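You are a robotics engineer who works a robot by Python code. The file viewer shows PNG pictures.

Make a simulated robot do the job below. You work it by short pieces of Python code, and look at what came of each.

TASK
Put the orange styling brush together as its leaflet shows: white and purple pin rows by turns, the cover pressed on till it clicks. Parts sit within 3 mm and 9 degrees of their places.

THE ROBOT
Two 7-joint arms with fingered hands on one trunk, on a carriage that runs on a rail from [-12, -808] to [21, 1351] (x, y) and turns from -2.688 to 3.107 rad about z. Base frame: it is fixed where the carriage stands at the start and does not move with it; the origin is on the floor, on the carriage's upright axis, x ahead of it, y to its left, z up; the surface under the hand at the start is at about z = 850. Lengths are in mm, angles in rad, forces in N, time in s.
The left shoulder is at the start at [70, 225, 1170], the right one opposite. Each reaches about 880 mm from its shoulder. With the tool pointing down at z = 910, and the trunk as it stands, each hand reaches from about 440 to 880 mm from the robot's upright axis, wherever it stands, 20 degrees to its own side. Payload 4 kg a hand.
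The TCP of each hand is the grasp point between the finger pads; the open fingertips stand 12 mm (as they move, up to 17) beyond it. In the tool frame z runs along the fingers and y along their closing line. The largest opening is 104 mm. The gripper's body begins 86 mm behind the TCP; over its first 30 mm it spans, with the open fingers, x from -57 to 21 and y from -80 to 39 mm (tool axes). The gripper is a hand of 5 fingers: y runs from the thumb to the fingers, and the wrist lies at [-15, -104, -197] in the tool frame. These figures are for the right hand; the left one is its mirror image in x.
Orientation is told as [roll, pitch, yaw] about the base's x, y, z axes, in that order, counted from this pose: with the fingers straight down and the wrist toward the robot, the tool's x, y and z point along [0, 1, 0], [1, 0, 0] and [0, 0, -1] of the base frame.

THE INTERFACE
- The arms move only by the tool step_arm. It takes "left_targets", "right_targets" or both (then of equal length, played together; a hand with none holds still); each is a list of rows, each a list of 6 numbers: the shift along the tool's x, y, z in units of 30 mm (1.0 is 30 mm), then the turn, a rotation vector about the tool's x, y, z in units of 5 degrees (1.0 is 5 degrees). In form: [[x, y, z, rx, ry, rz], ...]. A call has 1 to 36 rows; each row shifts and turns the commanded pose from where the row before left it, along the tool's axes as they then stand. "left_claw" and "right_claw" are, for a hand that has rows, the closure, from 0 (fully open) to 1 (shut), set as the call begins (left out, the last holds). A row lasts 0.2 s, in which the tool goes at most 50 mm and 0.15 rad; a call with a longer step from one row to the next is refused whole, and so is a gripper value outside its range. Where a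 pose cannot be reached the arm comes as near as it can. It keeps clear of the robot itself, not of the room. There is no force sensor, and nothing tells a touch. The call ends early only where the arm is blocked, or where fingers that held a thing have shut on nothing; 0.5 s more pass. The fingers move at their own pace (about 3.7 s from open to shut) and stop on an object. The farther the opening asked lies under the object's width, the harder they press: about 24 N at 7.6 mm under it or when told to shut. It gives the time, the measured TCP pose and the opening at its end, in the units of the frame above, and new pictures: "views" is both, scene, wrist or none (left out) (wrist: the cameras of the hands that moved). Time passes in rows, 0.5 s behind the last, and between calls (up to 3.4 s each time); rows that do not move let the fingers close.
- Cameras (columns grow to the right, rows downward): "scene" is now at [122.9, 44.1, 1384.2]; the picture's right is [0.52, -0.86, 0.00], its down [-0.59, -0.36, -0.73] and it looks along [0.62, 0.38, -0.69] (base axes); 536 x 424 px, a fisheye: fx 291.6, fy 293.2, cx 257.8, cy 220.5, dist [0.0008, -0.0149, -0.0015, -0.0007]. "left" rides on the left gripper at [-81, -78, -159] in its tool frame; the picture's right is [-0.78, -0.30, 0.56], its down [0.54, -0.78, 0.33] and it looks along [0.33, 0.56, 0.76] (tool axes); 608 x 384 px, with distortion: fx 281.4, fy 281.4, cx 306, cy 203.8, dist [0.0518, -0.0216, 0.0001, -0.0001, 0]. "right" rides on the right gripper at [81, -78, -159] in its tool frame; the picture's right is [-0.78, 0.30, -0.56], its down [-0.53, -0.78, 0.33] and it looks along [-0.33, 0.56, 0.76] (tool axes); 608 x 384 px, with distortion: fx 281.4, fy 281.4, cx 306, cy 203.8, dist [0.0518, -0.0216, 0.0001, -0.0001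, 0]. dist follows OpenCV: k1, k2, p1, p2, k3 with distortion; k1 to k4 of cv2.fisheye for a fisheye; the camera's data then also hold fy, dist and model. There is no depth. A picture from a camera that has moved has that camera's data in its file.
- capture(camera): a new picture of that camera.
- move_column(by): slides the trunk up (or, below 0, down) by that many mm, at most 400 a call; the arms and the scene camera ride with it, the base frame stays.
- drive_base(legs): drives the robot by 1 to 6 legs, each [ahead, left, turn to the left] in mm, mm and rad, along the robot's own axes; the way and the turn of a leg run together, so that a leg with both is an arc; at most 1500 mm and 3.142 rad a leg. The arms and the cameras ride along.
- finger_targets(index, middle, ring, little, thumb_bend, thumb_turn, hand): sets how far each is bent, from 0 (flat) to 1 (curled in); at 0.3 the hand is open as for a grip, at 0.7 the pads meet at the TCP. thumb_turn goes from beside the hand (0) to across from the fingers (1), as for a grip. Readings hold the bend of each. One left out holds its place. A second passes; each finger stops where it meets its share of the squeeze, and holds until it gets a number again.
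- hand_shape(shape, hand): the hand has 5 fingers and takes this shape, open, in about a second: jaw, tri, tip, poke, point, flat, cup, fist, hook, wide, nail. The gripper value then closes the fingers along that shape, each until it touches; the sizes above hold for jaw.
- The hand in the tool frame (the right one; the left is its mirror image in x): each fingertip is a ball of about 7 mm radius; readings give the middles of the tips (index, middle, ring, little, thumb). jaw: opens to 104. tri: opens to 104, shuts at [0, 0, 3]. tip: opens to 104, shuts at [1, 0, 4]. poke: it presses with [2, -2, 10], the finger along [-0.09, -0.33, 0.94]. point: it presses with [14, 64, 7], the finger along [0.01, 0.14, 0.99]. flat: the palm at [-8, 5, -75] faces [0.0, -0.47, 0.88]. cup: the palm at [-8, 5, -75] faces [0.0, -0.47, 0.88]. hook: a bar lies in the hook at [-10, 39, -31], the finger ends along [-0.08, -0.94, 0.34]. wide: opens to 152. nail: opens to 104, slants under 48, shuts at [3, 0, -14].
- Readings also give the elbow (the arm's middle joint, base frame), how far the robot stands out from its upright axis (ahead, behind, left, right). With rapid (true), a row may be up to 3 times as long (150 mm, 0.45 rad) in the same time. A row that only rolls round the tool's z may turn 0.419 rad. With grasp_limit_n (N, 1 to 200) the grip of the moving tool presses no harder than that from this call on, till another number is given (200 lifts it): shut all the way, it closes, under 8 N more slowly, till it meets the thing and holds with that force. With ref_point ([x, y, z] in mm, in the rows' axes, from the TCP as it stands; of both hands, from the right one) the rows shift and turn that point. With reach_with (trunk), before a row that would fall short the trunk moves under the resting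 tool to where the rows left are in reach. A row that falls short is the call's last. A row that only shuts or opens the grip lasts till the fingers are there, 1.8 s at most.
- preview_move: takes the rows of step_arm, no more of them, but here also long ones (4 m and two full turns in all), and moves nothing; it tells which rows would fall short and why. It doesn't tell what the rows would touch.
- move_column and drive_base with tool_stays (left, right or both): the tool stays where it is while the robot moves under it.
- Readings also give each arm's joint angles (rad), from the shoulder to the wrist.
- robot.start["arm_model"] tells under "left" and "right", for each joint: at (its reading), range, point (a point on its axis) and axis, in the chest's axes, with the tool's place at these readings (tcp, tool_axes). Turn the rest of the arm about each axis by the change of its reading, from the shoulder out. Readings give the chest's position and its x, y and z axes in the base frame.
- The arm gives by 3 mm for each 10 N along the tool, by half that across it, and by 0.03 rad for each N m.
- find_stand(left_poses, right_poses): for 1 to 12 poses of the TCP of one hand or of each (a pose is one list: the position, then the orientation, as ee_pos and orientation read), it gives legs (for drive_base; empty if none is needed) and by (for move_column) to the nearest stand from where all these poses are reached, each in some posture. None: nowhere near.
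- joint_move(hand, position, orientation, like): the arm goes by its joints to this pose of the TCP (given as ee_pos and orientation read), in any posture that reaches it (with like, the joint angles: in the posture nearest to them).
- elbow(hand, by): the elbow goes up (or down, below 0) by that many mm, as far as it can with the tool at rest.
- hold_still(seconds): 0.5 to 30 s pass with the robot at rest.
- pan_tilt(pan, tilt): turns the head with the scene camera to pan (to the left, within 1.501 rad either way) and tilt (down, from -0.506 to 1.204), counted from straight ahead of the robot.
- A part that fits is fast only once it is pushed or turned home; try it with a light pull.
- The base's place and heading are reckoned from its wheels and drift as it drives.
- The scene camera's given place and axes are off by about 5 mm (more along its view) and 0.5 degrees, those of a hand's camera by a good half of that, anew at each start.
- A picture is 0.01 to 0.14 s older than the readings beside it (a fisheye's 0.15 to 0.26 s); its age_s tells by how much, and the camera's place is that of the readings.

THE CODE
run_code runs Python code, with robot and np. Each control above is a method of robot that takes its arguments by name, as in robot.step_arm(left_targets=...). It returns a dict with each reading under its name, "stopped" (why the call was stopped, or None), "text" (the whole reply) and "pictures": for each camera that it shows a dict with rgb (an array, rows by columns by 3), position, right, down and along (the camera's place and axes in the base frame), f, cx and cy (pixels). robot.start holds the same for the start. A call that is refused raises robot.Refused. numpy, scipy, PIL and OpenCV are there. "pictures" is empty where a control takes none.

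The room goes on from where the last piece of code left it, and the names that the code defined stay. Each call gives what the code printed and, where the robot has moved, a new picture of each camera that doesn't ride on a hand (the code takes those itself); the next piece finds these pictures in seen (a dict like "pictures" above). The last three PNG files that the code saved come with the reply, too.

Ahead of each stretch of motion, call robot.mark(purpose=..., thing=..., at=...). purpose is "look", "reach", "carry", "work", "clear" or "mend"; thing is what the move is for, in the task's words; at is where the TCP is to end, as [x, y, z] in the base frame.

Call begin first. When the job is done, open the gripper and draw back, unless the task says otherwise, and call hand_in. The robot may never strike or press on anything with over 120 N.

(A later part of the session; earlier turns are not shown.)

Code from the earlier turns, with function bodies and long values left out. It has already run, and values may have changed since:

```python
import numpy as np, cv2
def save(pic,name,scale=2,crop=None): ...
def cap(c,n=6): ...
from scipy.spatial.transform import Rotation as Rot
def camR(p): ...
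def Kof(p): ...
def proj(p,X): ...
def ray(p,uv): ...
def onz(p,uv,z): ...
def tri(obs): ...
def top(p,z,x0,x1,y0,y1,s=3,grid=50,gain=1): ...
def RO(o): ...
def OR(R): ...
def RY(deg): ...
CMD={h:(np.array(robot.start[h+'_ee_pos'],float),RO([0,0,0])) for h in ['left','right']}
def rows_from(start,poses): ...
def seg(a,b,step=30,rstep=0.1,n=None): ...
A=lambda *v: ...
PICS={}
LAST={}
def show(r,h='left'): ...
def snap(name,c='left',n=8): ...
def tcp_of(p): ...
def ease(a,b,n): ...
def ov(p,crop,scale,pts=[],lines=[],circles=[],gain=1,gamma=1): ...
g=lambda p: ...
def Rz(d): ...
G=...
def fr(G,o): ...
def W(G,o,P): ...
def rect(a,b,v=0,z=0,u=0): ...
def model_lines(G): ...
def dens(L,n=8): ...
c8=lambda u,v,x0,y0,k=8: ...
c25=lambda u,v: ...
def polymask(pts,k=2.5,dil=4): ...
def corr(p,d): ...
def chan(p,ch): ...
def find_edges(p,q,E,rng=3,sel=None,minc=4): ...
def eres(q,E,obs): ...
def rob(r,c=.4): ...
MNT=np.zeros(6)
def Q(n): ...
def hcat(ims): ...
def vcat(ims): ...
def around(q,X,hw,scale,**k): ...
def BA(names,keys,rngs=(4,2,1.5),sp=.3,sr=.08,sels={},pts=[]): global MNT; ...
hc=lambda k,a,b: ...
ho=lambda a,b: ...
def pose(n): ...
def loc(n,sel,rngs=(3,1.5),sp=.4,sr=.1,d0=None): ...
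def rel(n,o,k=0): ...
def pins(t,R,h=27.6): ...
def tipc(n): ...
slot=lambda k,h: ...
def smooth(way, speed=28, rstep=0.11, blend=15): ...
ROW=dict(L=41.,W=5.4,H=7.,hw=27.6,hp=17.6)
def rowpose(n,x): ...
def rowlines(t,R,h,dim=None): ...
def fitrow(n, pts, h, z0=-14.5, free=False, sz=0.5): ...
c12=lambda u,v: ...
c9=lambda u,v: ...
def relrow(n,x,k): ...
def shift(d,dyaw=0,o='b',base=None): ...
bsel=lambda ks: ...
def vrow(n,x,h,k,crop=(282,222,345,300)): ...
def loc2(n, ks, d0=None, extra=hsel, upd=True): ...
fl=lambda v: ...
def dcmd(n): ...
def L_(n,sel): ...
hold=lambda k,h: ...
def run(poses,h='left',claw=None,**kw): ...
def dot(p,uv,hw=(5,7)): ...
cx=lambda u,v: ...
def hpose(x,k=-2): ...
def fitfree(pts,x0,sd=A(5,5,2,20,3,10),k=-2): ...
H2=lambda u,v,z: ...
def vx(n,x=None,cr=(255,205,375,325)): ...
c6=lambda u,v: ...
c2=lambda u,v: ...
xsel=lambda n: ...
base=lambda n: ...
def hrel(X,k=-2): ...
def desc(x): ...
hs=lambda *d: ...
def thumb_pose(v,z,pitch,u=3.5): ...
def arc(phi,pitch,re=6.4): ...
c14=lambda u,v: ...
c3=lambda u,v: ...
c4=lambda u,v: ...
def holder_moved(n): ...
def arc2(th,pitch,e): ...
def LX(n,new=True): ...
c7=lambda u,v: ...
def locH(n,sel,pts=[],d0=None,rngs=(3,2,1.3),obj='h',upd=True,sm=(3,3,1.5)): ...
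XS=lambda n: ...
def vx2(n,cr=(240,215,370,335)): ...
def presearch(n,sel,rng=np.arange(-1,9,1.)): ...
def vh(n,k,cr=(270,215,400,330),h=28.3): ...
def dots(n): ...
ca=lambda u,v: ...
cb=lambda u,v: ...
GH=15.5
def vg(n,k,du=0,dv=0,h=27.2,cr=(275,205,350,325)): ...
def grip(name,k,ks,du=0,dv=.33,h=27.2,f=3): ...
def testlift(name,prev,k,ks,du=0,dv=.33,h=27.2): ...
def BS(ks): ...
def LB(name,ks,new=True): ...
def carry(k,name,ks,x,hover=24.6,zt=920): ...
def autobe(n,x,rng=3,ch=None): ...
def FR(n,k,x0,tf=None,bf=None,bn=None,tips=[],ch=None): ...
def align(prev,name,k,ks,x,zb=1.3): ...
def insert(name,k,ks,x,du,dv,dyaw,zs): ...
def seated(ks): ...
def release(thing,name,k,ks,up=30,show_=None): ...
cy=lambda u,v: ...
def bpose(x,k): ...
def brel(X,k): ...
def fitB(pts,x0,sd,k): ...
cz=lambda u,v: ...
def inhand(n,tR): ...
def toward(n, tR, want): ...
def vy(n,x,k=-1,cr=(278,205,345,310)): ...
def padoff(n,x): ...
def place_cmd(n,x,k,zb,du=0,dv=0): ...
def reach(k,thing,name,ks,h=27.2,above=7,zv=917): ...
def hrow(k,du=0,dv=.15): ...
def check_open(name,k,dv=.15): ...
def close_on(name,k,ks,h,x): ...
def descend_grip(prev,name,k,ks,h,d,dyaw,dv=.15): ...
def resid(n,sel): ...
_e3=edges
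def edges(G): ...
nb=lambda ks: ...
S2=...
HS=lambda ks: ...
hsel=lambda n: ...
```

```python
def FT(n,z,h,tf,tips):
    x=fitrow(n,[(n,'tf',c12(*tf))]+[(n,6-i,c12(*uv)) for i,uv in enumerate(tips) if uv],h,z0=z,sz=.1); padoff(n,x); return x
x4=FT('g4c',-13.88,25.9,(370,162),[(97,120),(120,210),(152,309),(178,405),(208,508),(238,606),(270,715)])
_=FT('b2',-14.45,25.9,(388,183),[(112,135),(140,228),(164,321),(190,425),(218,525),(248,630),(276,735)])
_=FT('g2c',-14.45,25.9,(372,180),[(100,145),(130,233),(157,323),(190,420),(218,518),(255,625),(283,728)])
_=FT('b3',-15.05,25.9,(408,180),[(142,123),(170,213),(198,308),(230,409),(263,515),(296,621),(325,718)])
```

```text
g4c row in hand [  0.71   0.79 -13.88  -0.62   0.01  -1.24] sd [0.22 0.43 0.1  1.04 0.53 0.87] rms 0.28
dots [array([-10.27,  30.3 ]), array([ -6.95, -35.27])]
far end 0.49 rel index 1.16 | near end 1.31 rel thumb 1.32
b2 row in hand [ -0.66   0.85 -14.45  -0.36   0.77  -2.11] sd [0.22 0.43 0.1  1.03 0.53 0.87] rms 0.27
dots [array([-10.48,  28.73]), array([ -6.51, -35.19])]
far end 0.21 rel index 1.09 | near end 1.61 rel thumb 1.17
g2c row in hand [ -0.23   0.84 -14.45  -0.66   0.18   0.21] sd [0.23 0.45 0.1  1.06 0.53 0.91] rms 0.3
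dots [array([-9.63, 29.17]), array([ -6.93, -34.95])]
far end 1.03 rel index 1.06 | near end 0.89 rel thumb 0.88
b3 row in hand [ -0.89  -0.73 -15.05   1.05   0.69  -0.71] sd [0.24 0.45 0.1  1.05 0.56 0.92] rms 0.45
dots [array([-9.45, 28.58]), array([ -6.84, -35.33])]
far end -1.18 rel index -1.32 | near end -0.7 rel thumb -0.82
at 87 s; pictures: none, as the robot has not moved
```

```python
robot.mark(purpose='mend',thing='fourth white pin row',at=fl(hold(1,GH)))
c0=CMD['left']; tg=shift([.3,.55,0],-.5,o='h')
run([c0,c0,tg],claw=0.56)
snap('g4e'); locH('g4e',HS([-3,-2,0]),sm=(.3,.3,.15))
def dots(n):
    g=np.clip((PICS[n]['r']['left_finger_gap']-35)/17,0,1)
    i=dot(PICS[n],A(295,208.5)*(1-g)+g*A(291,200),(2.5,5,.6)); th=dot(PICS[n],A(320.7,301.7)*(1-g)+g*A(325,316),(4.5,8.5,.25))
    t,R=pose(n); o=[]
    for uv,z in((i,-14.7),(th,-16)):
        d=R.T@ray(Q(n),uv)[0]; c=R.T@(Q(n)['position']-t); o.append((c+d*(z-c[2])/d[2])[:2])
    print('dots',o); return o
x,ei,et=check_open('g4e',1)
cr=(282,222,345,300); hcat([ov(Q('g4e'),cr,12,gain=1.9),ov(Q('g4e'),cr,12,gain=1.9,lines=rowlines(*rowpose('g4e',x),25.9))]).save('a.png')
```

```text
t 88.2 stopped None | pos [664.5, 463.2, 875.6] cmd [664.48 461.62 874.77] | ori [  0.4    0.29 -27.44] cmd [  0.     0.   -27.66] | gap 45.0
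   tips [[-0.2, 28.8, 4.0], [8.7, -4.7, -46.7], [25.4, -6.8, -55.0], [36.3, -7.7, -61.9], [0.3, -30.8, 3.3]] bend [0.52, 0.93, 0.95, 0.96, 0.53, 1.0] chest [-0.0, -0.1, 1169.3]
g4e 364 med 0.2 h moved [-0.02  0.05  0.  ] 0.06 tcp-cmd [0.35 0.94 1.56]
row in hand [  0.15  -0.53 -13.94  -0.13  -0.23   0.35]
dots [array([-10.23,  34.68]), array([ -6.67, -38.63])]
row rel index 0.22 rel thumb -0.93
at 88 s; pictures: scene, a.png
```

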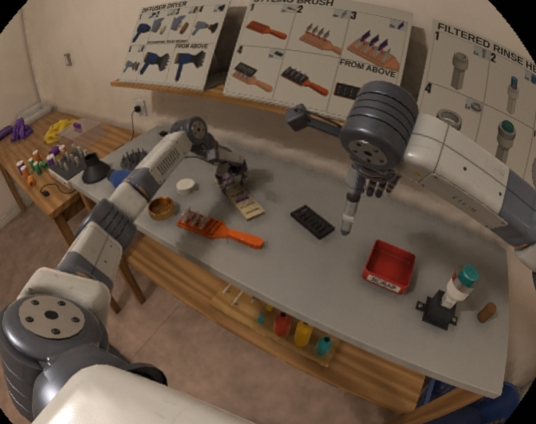

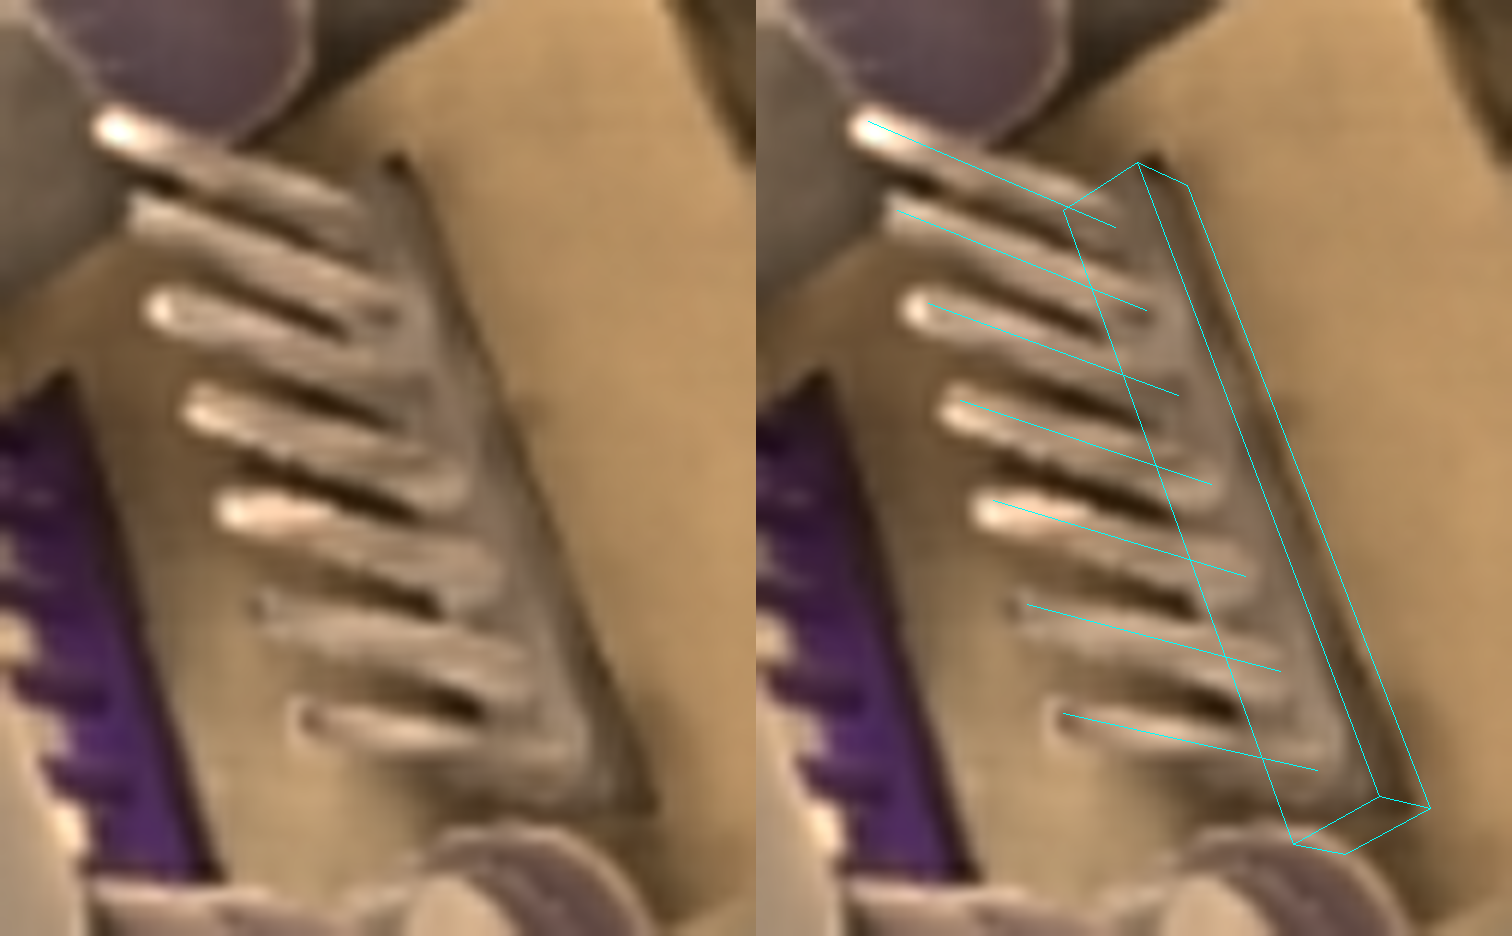

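```python
_=FT('g4e',-13.94,25.9,(378,167),[(112,128),(140,213),(165,310),(200,409),(235,512),(267,611),(303,722)])
robot.mark(purpose='reach',thing='fourth white pin row',at=fl(hold(1,GH)))
def close_on(name,k,ks,h,x=None):
    r=run([CMD['left']],claw=1.0,grasp_limit_n=2)
    if r['left_finger_gap']>37.5: r=run([CMD['left']]*2)
    snap(name); locH(name,HS(ks),sm=(.3,.3,.15)); x=inhand(name,hrow(k)) if x is None else x; dots(name)
    cr=(282,222,345,300); hcat([ov(Q(name),cr,12,gain=1.9),ov(Q(name),cr,12,gain=1.9,lines=rowlines(*rowpose(name,x),h))]).save('a.png'); return x
x4=close_on('g4f',1,[-3,-2,0],25.9,_)
```

```text
g4e row in hand [ -0.    -0.06 -13.94   0.16  -0.47  -0.1 ] sd [0.22 0.42 0.1  1.03 0.51 0.84] rms 0.26
dots [array([-10.23,  34.68]), array([ -6.67, -38.63])]
far end -0.13 rel index 0.51 | near end -0.06 rel thumb -0.34
t 89.3 stopped None | pos [664.3, 463.2, 875.4] cmd [664.48 461.62 874.77] | ori [  0.4    0.29 -27.44] cmd [  0.     0.   -27.66] | gap 37.2
   tips [[0.4, 23.8, 3.3], [8.8, -3.6, -50.4], [25.0, -7.4, -58.3], [36.7, -7.8, -63.6], [0.6, -25.1, 3.2]] bend [0.56, 0.95, 0.97, 0.98, 0.55, 1.0] chest [-0.1, -0.1, 1169.3]
g4f 358 med 0.21 h moved [-0.06  0.01  0.  ] 0.04 tcp-cmd [0.25 0.94 1.11]
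dots [array([-10.33,  30.25]), array([ -7.08, -35.1 ])]
at 89 s; pictures: scene, a.png
```

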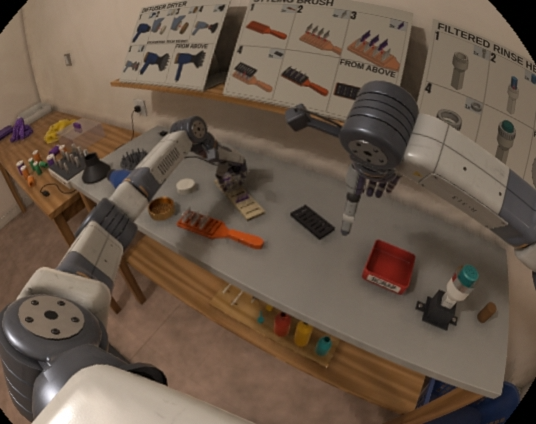

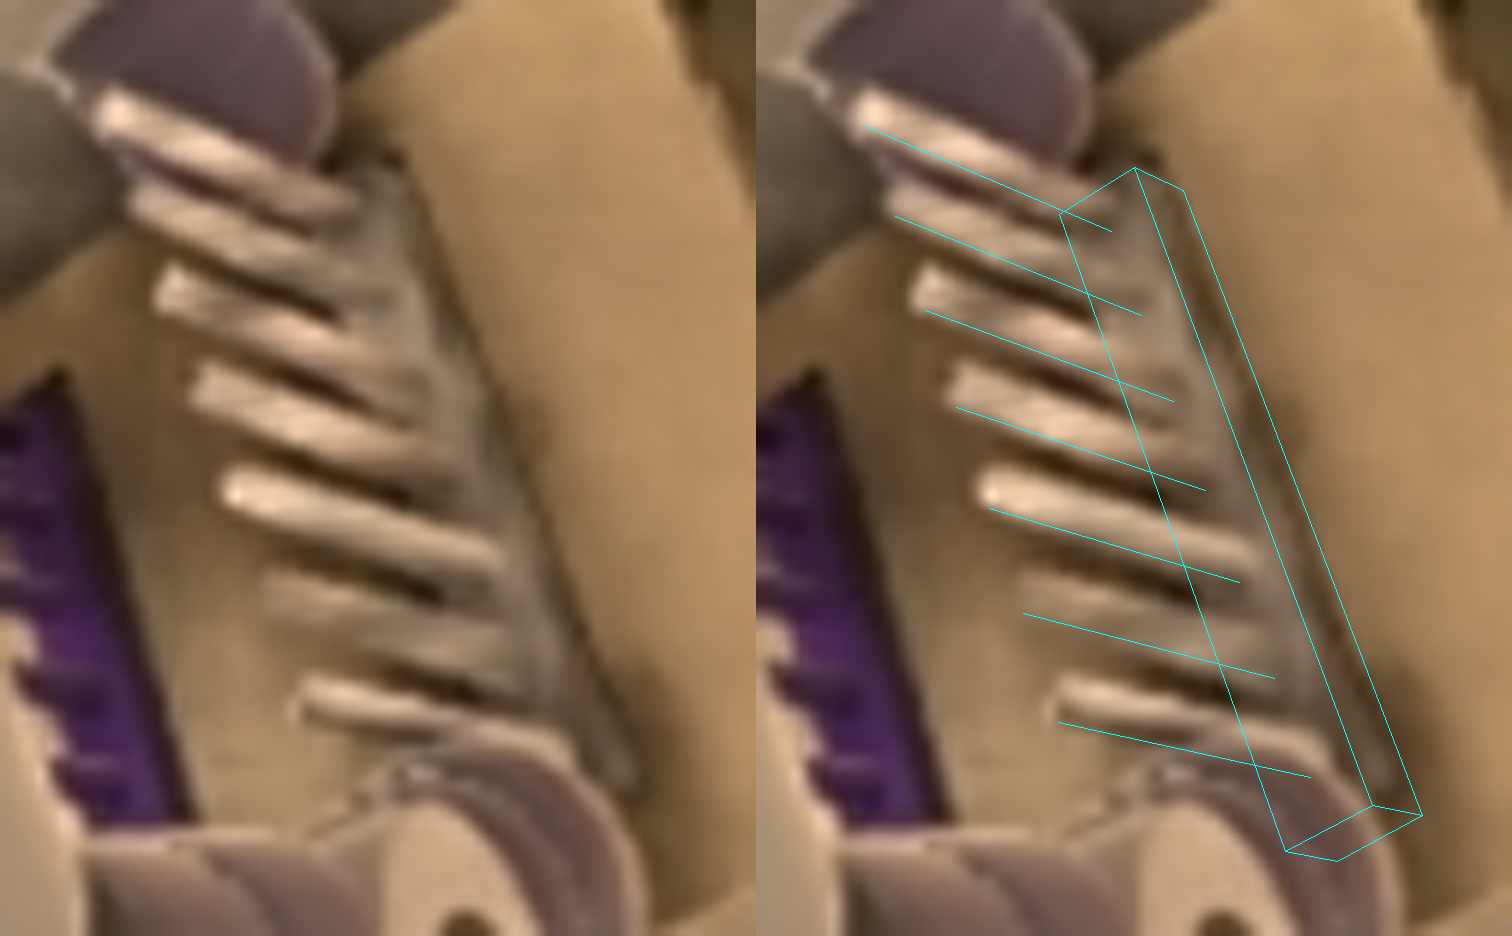

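```python
ROW['hw']=25.9
def padoff(n,x):
    o=dots(n); R=Rot.from_euler('xyz',x[3:6],degrees=True).as_matrix(); hz=-3.5-x[2]
    f=(x[:3]+R@A(19,0,hz))[1]-(o[0][0]+9.6); m=(x[:3]+R@A(-19,0,hz))[1]-(o[1][0]+6.95)
    print('rel index',round(f,2),'rel thumb',round(m,2)); LAST['pad']=(f,m)
def padok(): f,m=LAST['pad']; return -.3<f<1.2 and -1.1<m<1.1
x4=FT('g4f',-13.8,25.9,(383,158),[(116,115),(145,203),(172,292),(208,388),(240,493),(277,592),(311,700)])
def BS(ks): return lambda n:hsel(n) or n[:4] in('Hs-3','Hs-2','Hs0_') or bsel(ks)(n)
OFF=A(.2,.1,.9)
if padok():
    robot.mark(purpose='carry',thing='fourth white pin row',at=fl(slot(-3,14)))
    carry(-3,'b4',[],x4,hover=24.5)
```

```text
g4f row in hand [  0.35  -0.89 -13.8    0.05   0.11   0.78] sd [0.22 0.42 0.1  1.01 0.5  0.82] rms 0.21
dots [array([-10.33,  30.25]), array([ -7.08, -35.1 ])]
rel index 0.09 rel thumb -1.03
t 93.1 stopped None | pos [509.5, 417.1, 886.9] cmd [509.19 417.74 887.36] | ori [0.   0.17 6.07] cmd [0. 0. 6.] | gap 35.6
   tips [[0.1, 25.0, 4.5], [9.0, -4.2, -50.6], [25.8, -6.0, -59.2], [37.0, -7.3, -65.5], [1.4, -25.4, 3.1]] bend [0.56, 0.95, 0.97, 0.98, 0.56, 1.0] chest [-0.1, -0.1, 1168.8]
b4 204 med 0.15 b moved [-0.05  0.37  0.  ] -0.03 tcp-cmd [ 0.93 -0.28  0.75]
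rel to b -3 [ 0.41  0.07 24.35] [-0.02  0.06  0.13]
dots [array([-9.93, 30.14]), array([ -6.16, -34.74])]
at 93 s; pictures: scene, a.png
```

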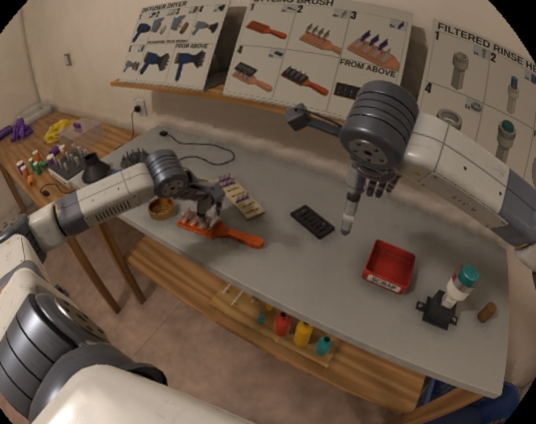

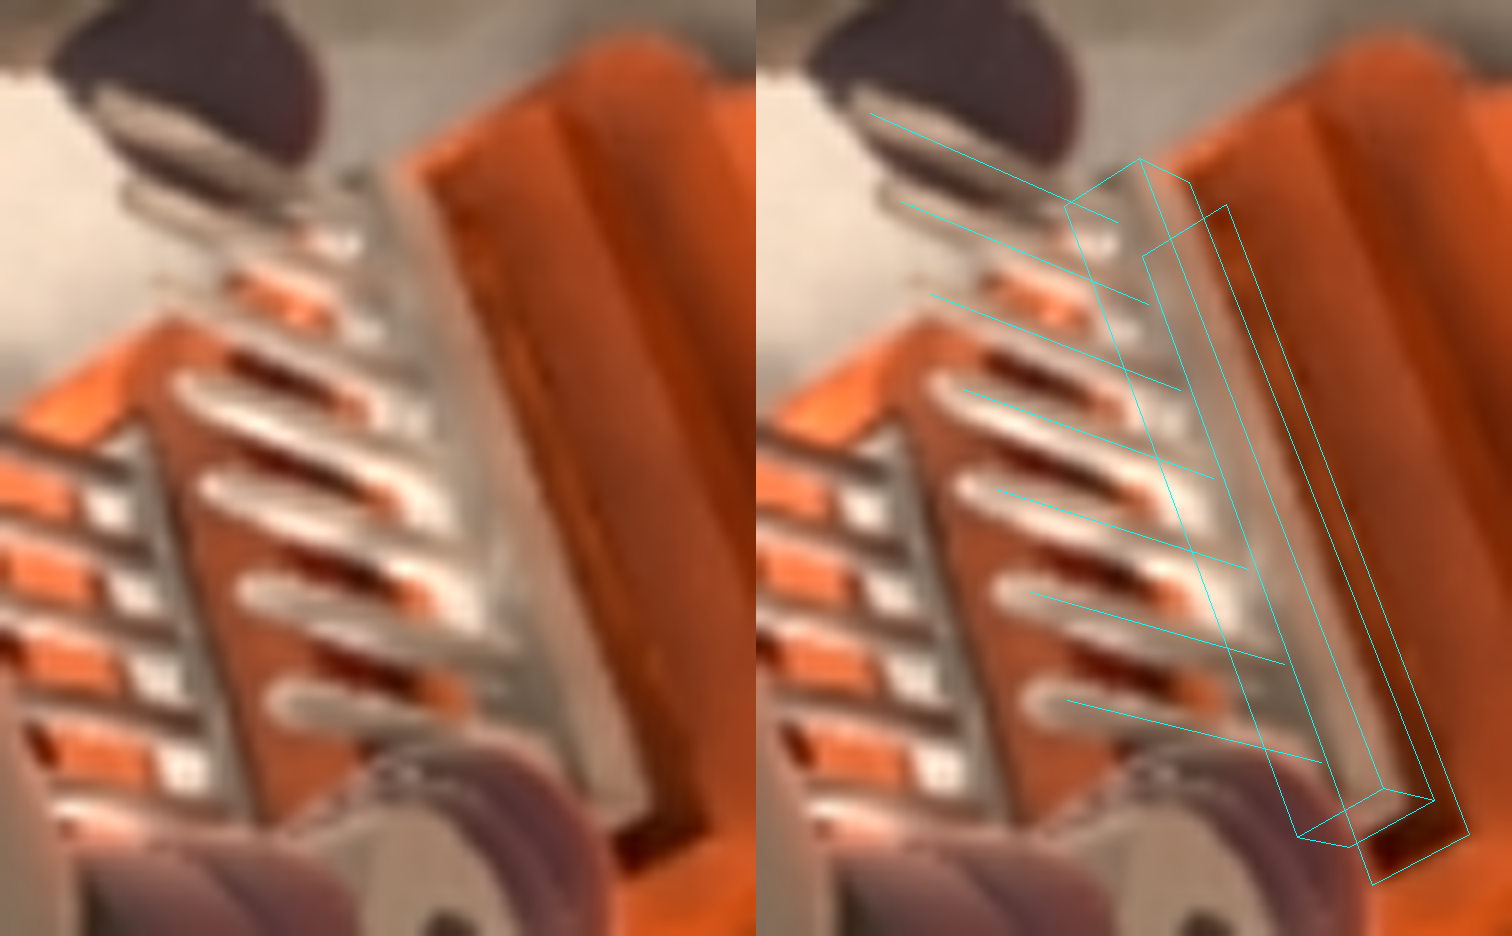

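```python
BS0=BS
def BS(ks,extra=()): return lambda n:BS0(ks)(n) or n in EXTRA
EXTRA=('bs-3_3','bs-1_0')
LB('b4',[],new=False)
x4=FR('b4',-3,x4,(372,160),(415,185),(654,806),[(107,108),(137,198),(165,290),(188,385),(217,486),(252,590),(283,700)]); padoff('b4',x4)
align('b4','b4b',-3,[],x4,zb=1.0)
```

```text
b4 221 med 0.18 b moved [-0.09  0.13  0.  ] -0.08 tcp-cmd [ 0.74 -0.32  1.3 ]
b4 row in hand [  0.86   0.34 -13.79   0.75   0.56  -0.11] sd [0.2  0.24 0.29 0.57 0.4  0.48] rms 0.44
b4 row in hand [  0.78   0.08 -13.8    0.13   0.75  -0.18] sd [0.2  0.15 0.29 0.38 0.39 0.33] rms 0.56
row bottom centre rel slot [1.   0.03 5.1 ] angles [0.15 0.93 0.  ]
dots [array([-9.93, 30.14]), array([ -6.16, -34.74])]
rel index 0.33 rel thumb -0.67
row bottom centre rel slot [1.   0.03 5.1 ] angles [0.15 0.93 0.  ]
t 93.9 stopped None | pos [508.6, 417.4, 883.0] cmd [508.2  417.61 883.26] | ori [0.   0.23 6.07] cmd [0. 0. 6.] | gap 35.6
   tips [[0.1, 25.0, 4.5], [9.0, -4.2, -50.6], [25.8, -6.0, -59.2], [37.0, -7.3, -65.5], [1.4, -25.4, 3.1]] bend [0.56, 0.95, 0.97, 0.98, 0.56, 1.0] chest [-0.0, -0.1, 1168.8]
b4b 223 med 0.25 b moved [-0.23 -0.11  0.  ] -0.04 tcp-cmd [0.21 0.03 0.42]
dots [array([-9.95, 30.23]), array([ -6.17, -34.75])]
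row bottom centre rel slot [-0.25  0.5   0.12] angles [0.12 1.   0.06]
at 94 s; pictures: scene, a.png
```

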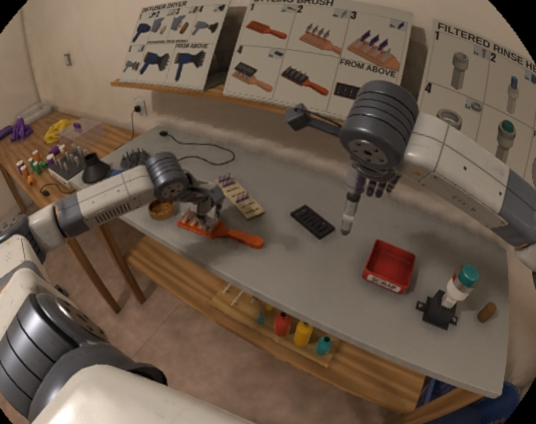

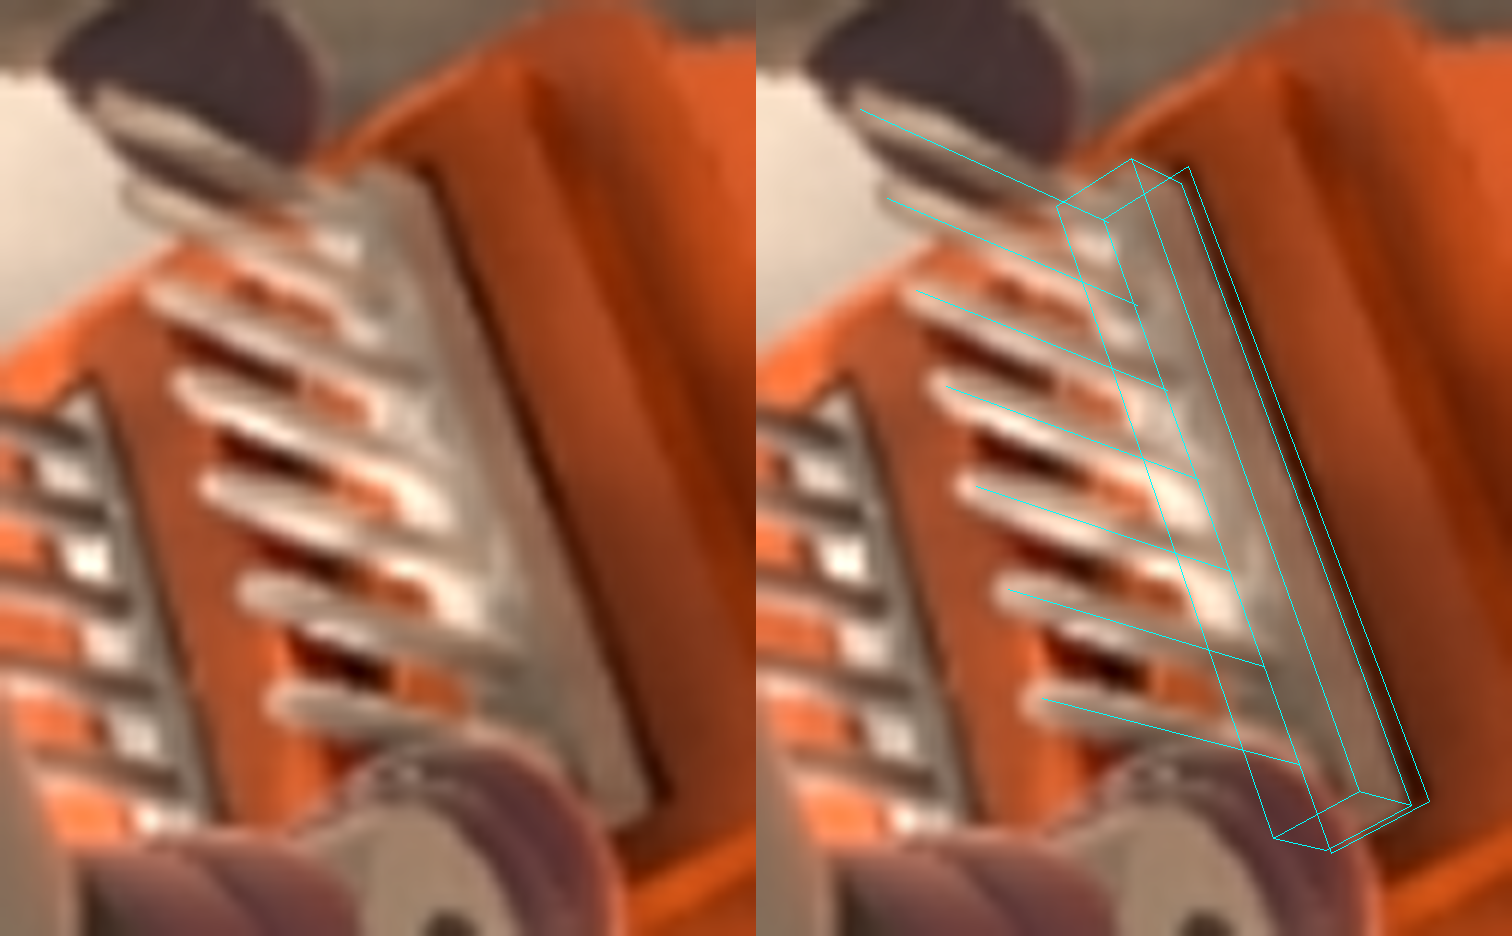

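```python
import inspect
insert('b4c',-3,[],x4,.15,-.3,0,(-.3,-1.2,-2.2))
```

```text
t 94.6 stopped None | pos [510.0, 417.7, 882.9] cmd [508.38 417.33 881.06] | ori [0.   0.17 6.07] cmd [0. 0. 6.] | gap 35.6
   tips [[0.3, 23.9, 3.9], [9.0, -4.2, -50.6], [25.8, -6.0, -59.2], [37.0, -7.3, -65.5], [1.4, -25.4, 3.1]] bend [0.56, 0.95, 0.97, 0.98, 0.56, 1.0] chest [-0.1, -0.1, 1168.8]
b4c 222 med 0.22 b moved [-0.01 -0.01  0.  ] 0.01 tcp-cmd [ 0.27 -0.08  1.37]
dots [array([-9.94, 30.19]), array([ -6.18, -34.74])]
row bottom centre rel slot [-0.05  0.1  -1.13] angles [0.13 0.97 0.06]
at 95 s; pictures: scene, a.png
```

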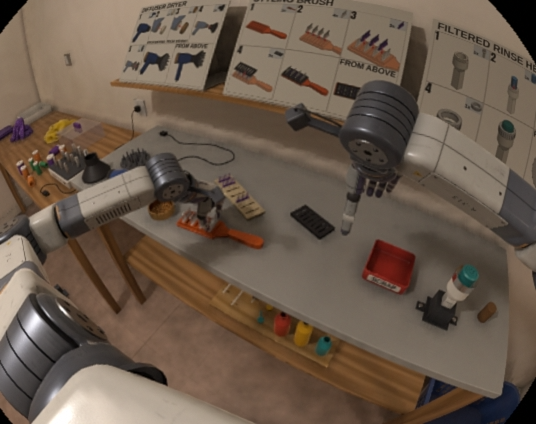

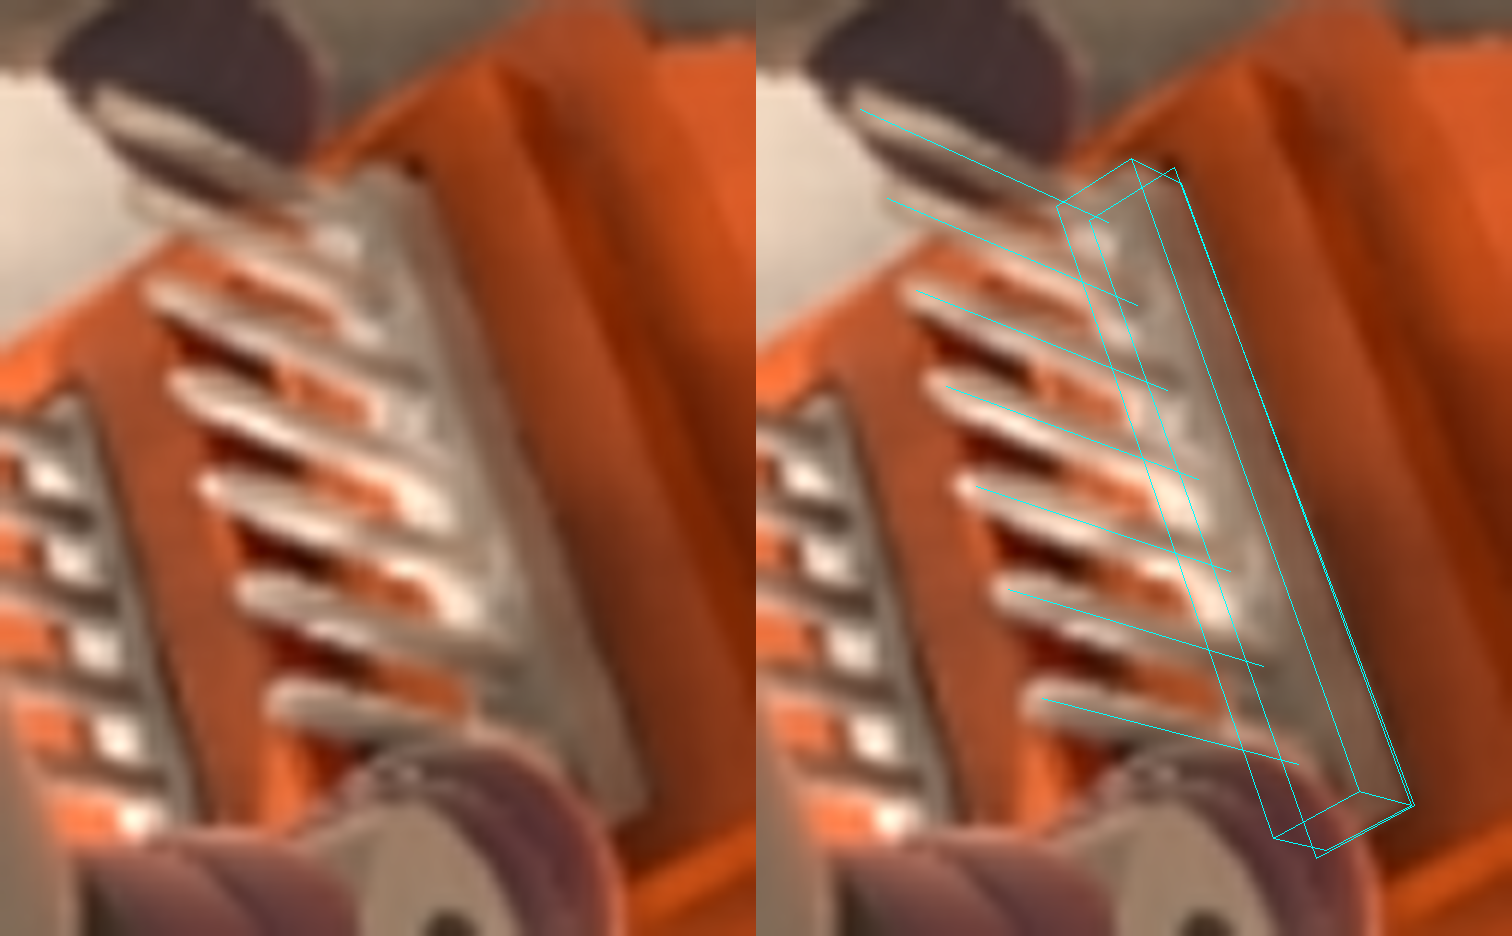

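```python
cr=(282,222,345,300)
hcat([ov(Q('b4b'),cr,12,gain=1.5),ov(Q('b4c'),cr,12,gain=1.5)]).save('a.png')
hcat([ov(Q(n),cr,12,gain=1.5,lines=rowlines(*rowpose(n,x4),ROW['hw'])+[W(G,'b',rect(G['bL'],G['bW'],-3*G['bp']))]) for n in ('b4b','b4c')]).save('b.png')
```

```text
at 95 s; pictures: a.png, b.png
```

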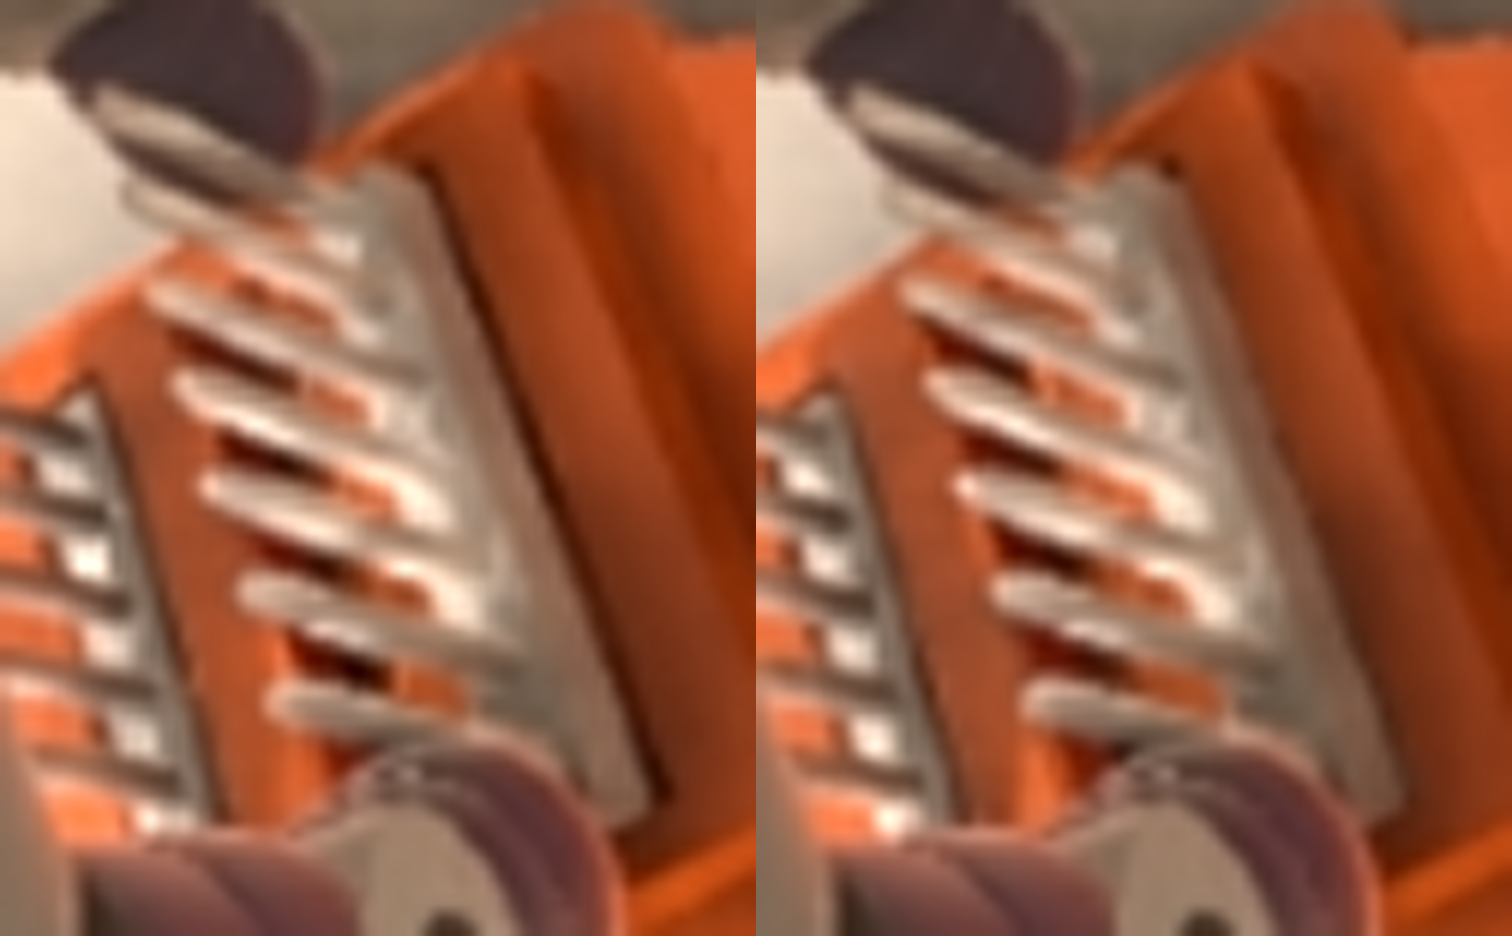

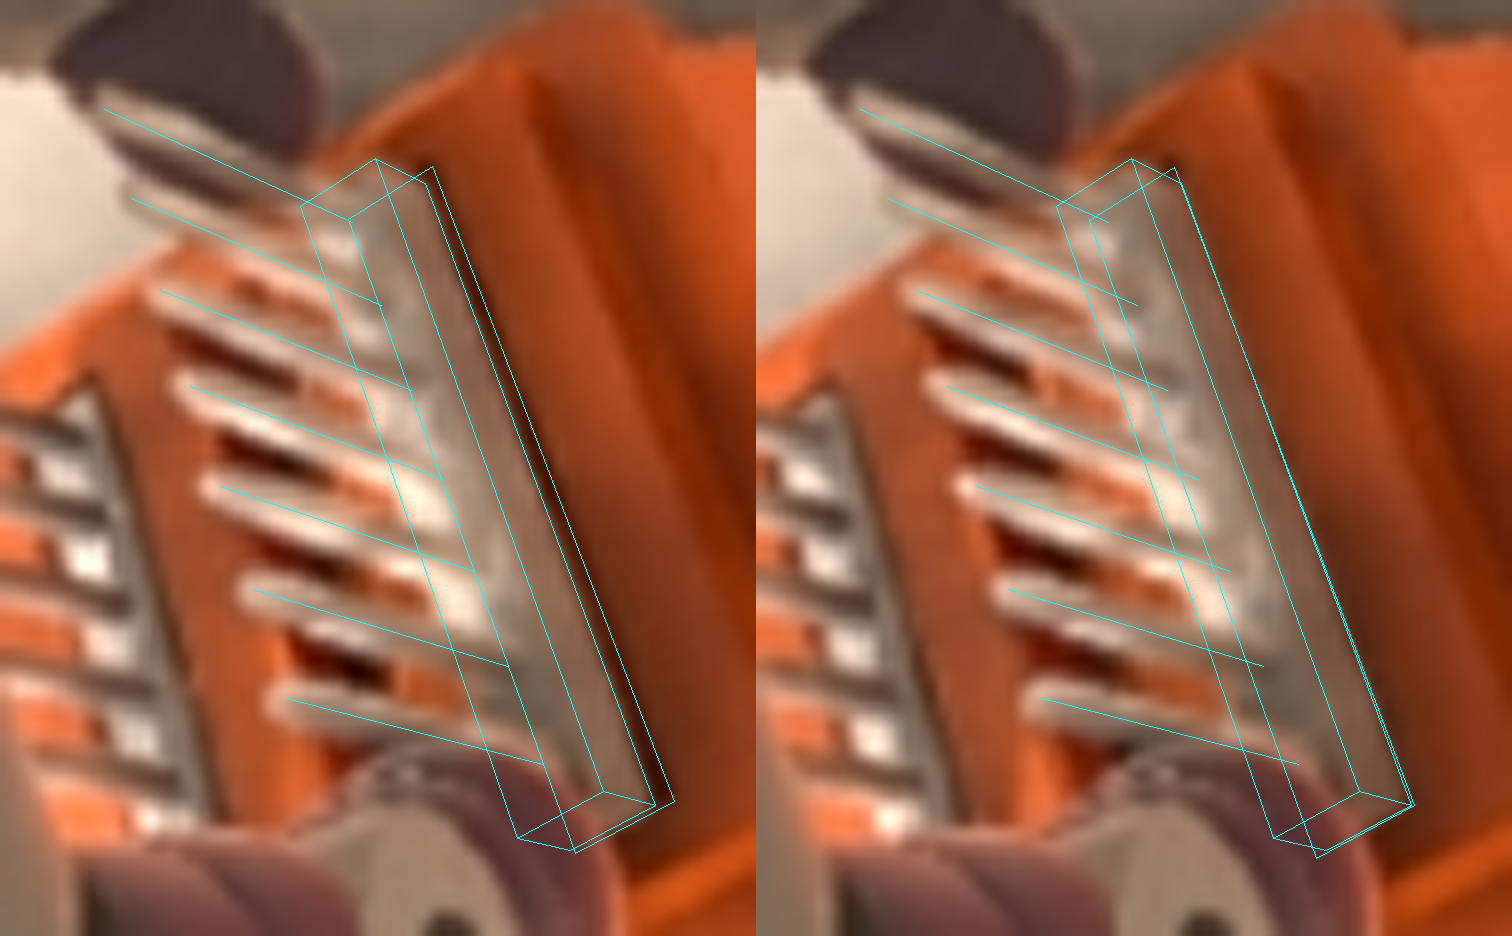

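```python
robot.mark(purpose='work',thing='fourth white pin row',at=fl(shift([0,0,-5.4])[0]))
insert('b4d',-3,[],x4,0,0,0,(-1,-2.3))
```

```text
t 95.2 stopped None | pos [508.3, 418.0, 880.0] cmd [508.38 417.33 878.76] | ori [0.   0.23 6.07] cmd [0. 0. 6.] | gap 35.6
   tips [[0.3, 23.9, 3.9], [9.0, -4.2, -50.6], [25.8, -6.0, -59.2], [37.0, -7.3, -65.5], [-0.4, -26.0, 3.1]] bend [0.57, 0.95, 0.97, 0.98, 0.57, 1.0] chest [-0.2, -0.1, 1168.8]
b4d 232 med 0.26 b moved [-0.28 -0.    0.  ] -0.07 tcp-cmd [ 0.05 -0.05  1.07]
dots [array([-9.58, 30.13]), array([ -6.79, -34.79])]
row bottom centre rel slot [ 0.05  0.19 -3.73] angles [0.24 1.03 0.08]
at 95 s; pictures: scene, a.png
```

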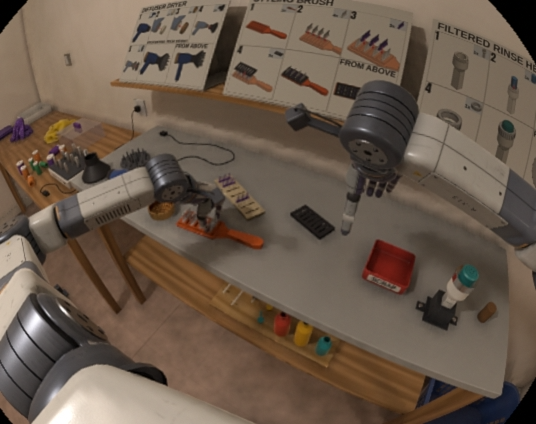

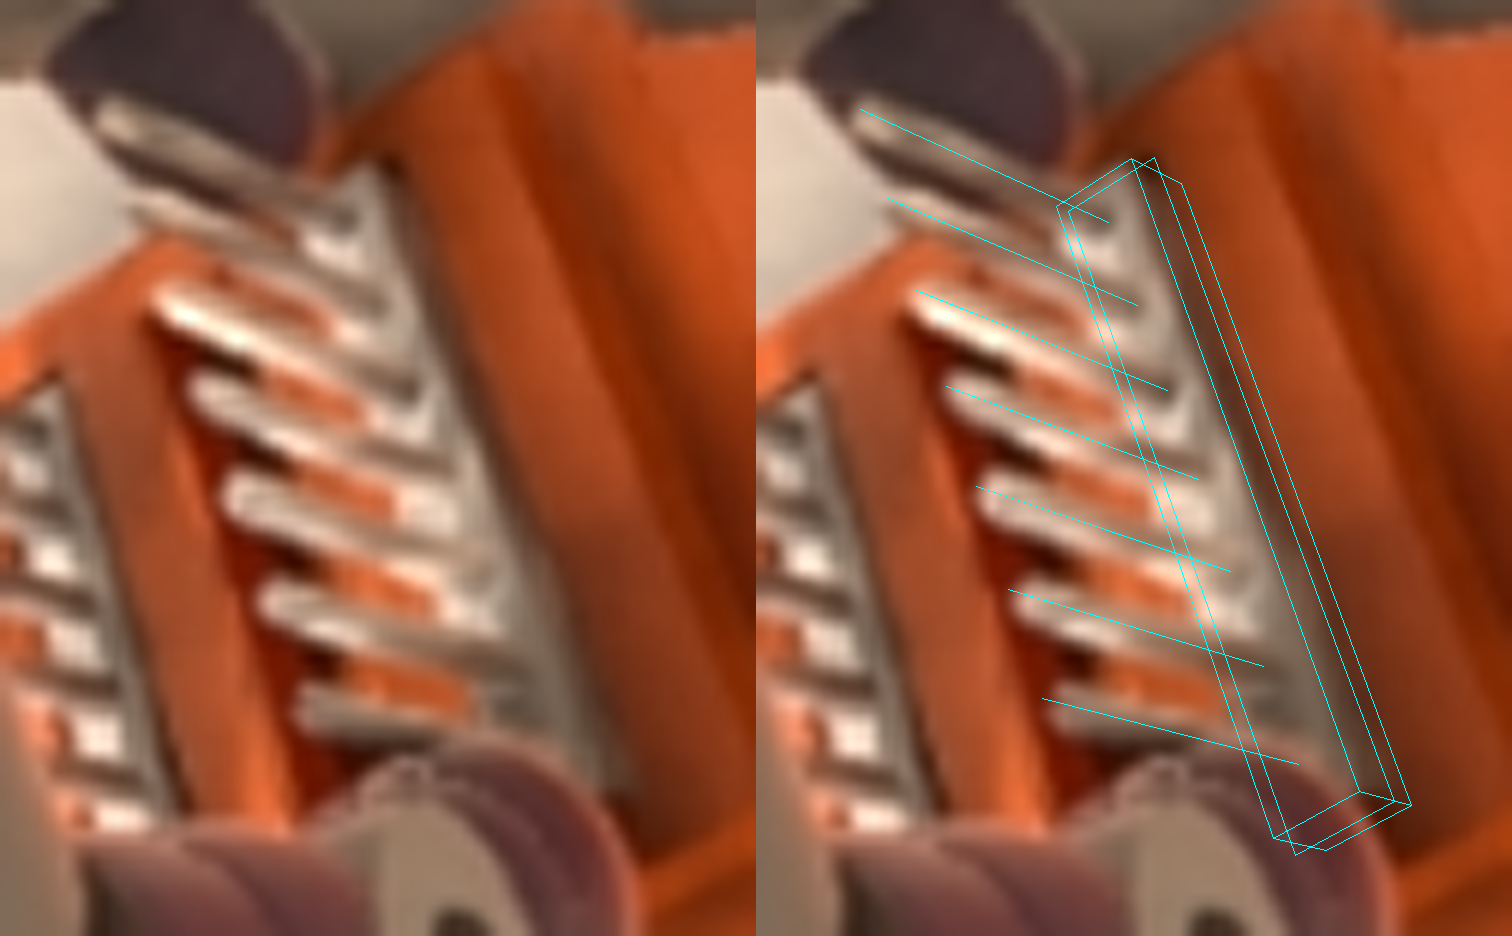

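```python
insert('b4e',-3,[],x4,0,0,0,(-1.4,-2.7))
cr=(275,222,365,312); hcat([ov(Q('b4e'),cr,8,gain=1.3),ov(Q('b4e'),cr,8,gain=1.3,lines=seated([-3]))]).save('a.png')
```

```text
t 96.0 stopped None | pos [507.2, 417.8, 878.1] cmd [508.38 417.33 876.06] | ori [0.   0.17 6.07] cmd [0. 0. 6.] | gap 35.6
   tips [[0.3, 23.9, 3.9], [9.0, -4.2, -50.6], [25.8, -6.0, -59.2], [37.0, -7.3, -65.5], [-0.4, -26.0, 3.1]] bend [0.57, 0.95, 0.97, 0.98, 0.57, 1.0] chest [-0.1, -0.1, 1168.8]
b4e 226 med 0.21 b moved [-0.09 -0.04  0.  ] -0.06 tcp-cmd [-0.15  0.69  1.59]
dots [array([-9.61, 30.07]), array([ -6.81, -34.82])]
row bottom centre rel slot [ 0.07  0.97 -5.91] angles [0.17 0.97 0.17]
at 96 s; pictures: scene, a.png
```

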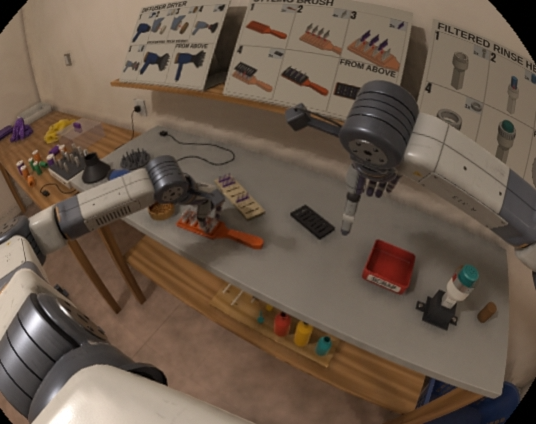

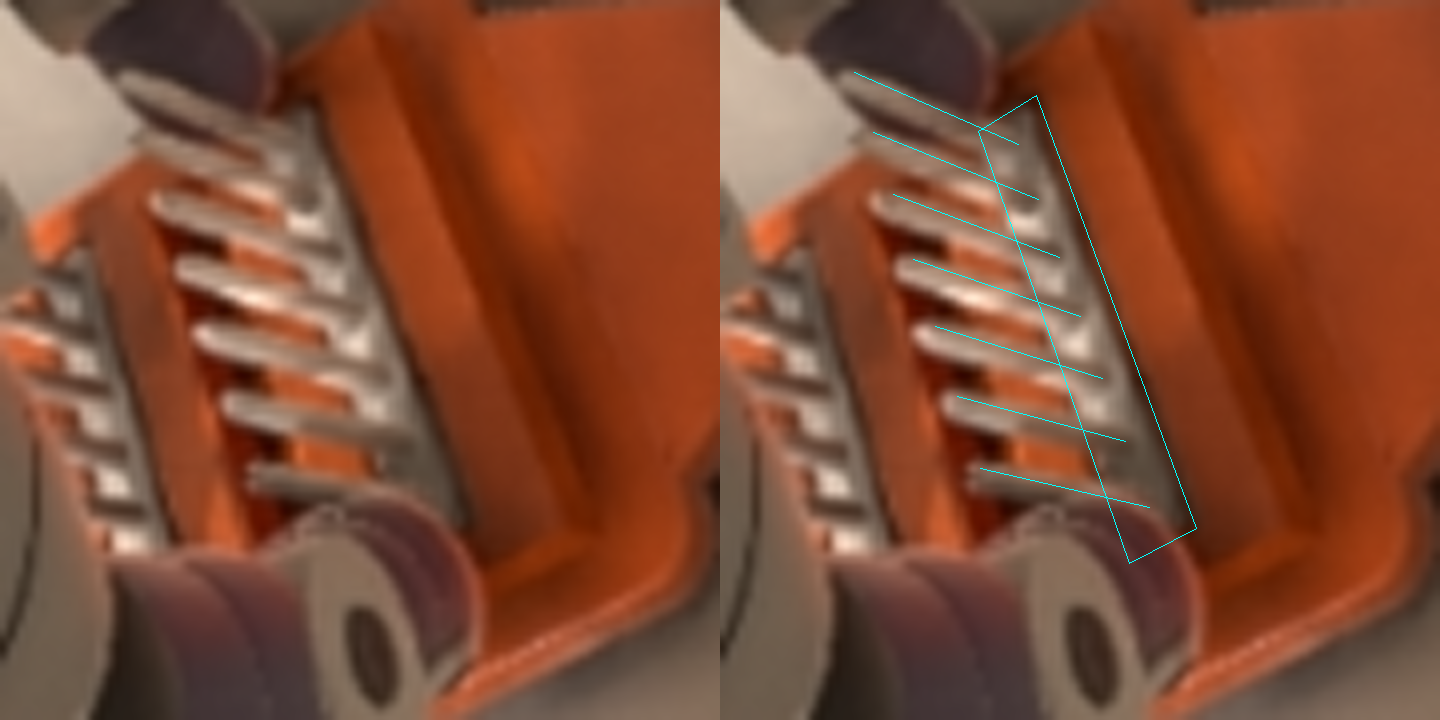

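```python
release('fourth white pin row','r4',-3,[],show_=[-3,-1])
from PIL import Image
Image.fromarray(PICS['r4']['rgb']).resize((1216,768),Image.LANCZOS).save('a.png')
```

```text
t 97.3 stopped None | pos [507.2, 417.6, 878.0] cmd [508.38 417.33 876.56] | ori [0.   0.17 6.07] cmd [0. 0. 6.] | gap 51.9
   tips [[-0.7, 33.4, 3.1], [9.2, -4.8, -46.6], [25.8, -6.9, -56.9], [35.5, -7.8, -62.2], [-0.2, -34.2, 3.0]] bend [0.5, 0.93, 0.95, 0.96, 0.51, 1.0] chest [-0.1, -0.1, 1168.8]
t 98.6 stopped None | pos [506.6, 417.0, 907.1] cmd [508.38 417.33 906.56] | ori [0.   0.17 6.07] cmd [0. 0. 6.] | gap 52.0
   tips [[-0.7, 33.4, 3.1], [9.2, -4.8, -46.6], [25.8, -6.9, -56.9], [35.5, -7.8, -62.2], [-0.2, -34.2, 3.0]] bend [0.5, 0.93, 0.95, 0.96, 0.51, 1.0] chest [-0.1, -0.1, 1168.8]
r4 206 med 0.2 b moved [-1.   -0.06  0.  ] -0.25 tcp-cmd [ 0.42 -0.37  0.76]
Traceback (most recent call last):
  File "code89", line 3, in <module>
    Image.fromarray(PICS['r4']['rgb']).resize((1216,768),Image.LANCZOS).save('a.png')
    ~~~~~~~~~~~~~~~^^^^^^^^^^^^^^^^^^^
TypeError: Cannot handle this data type: (1, 1, 3), <f8
at 99 s; pictures: scene, b.png
```

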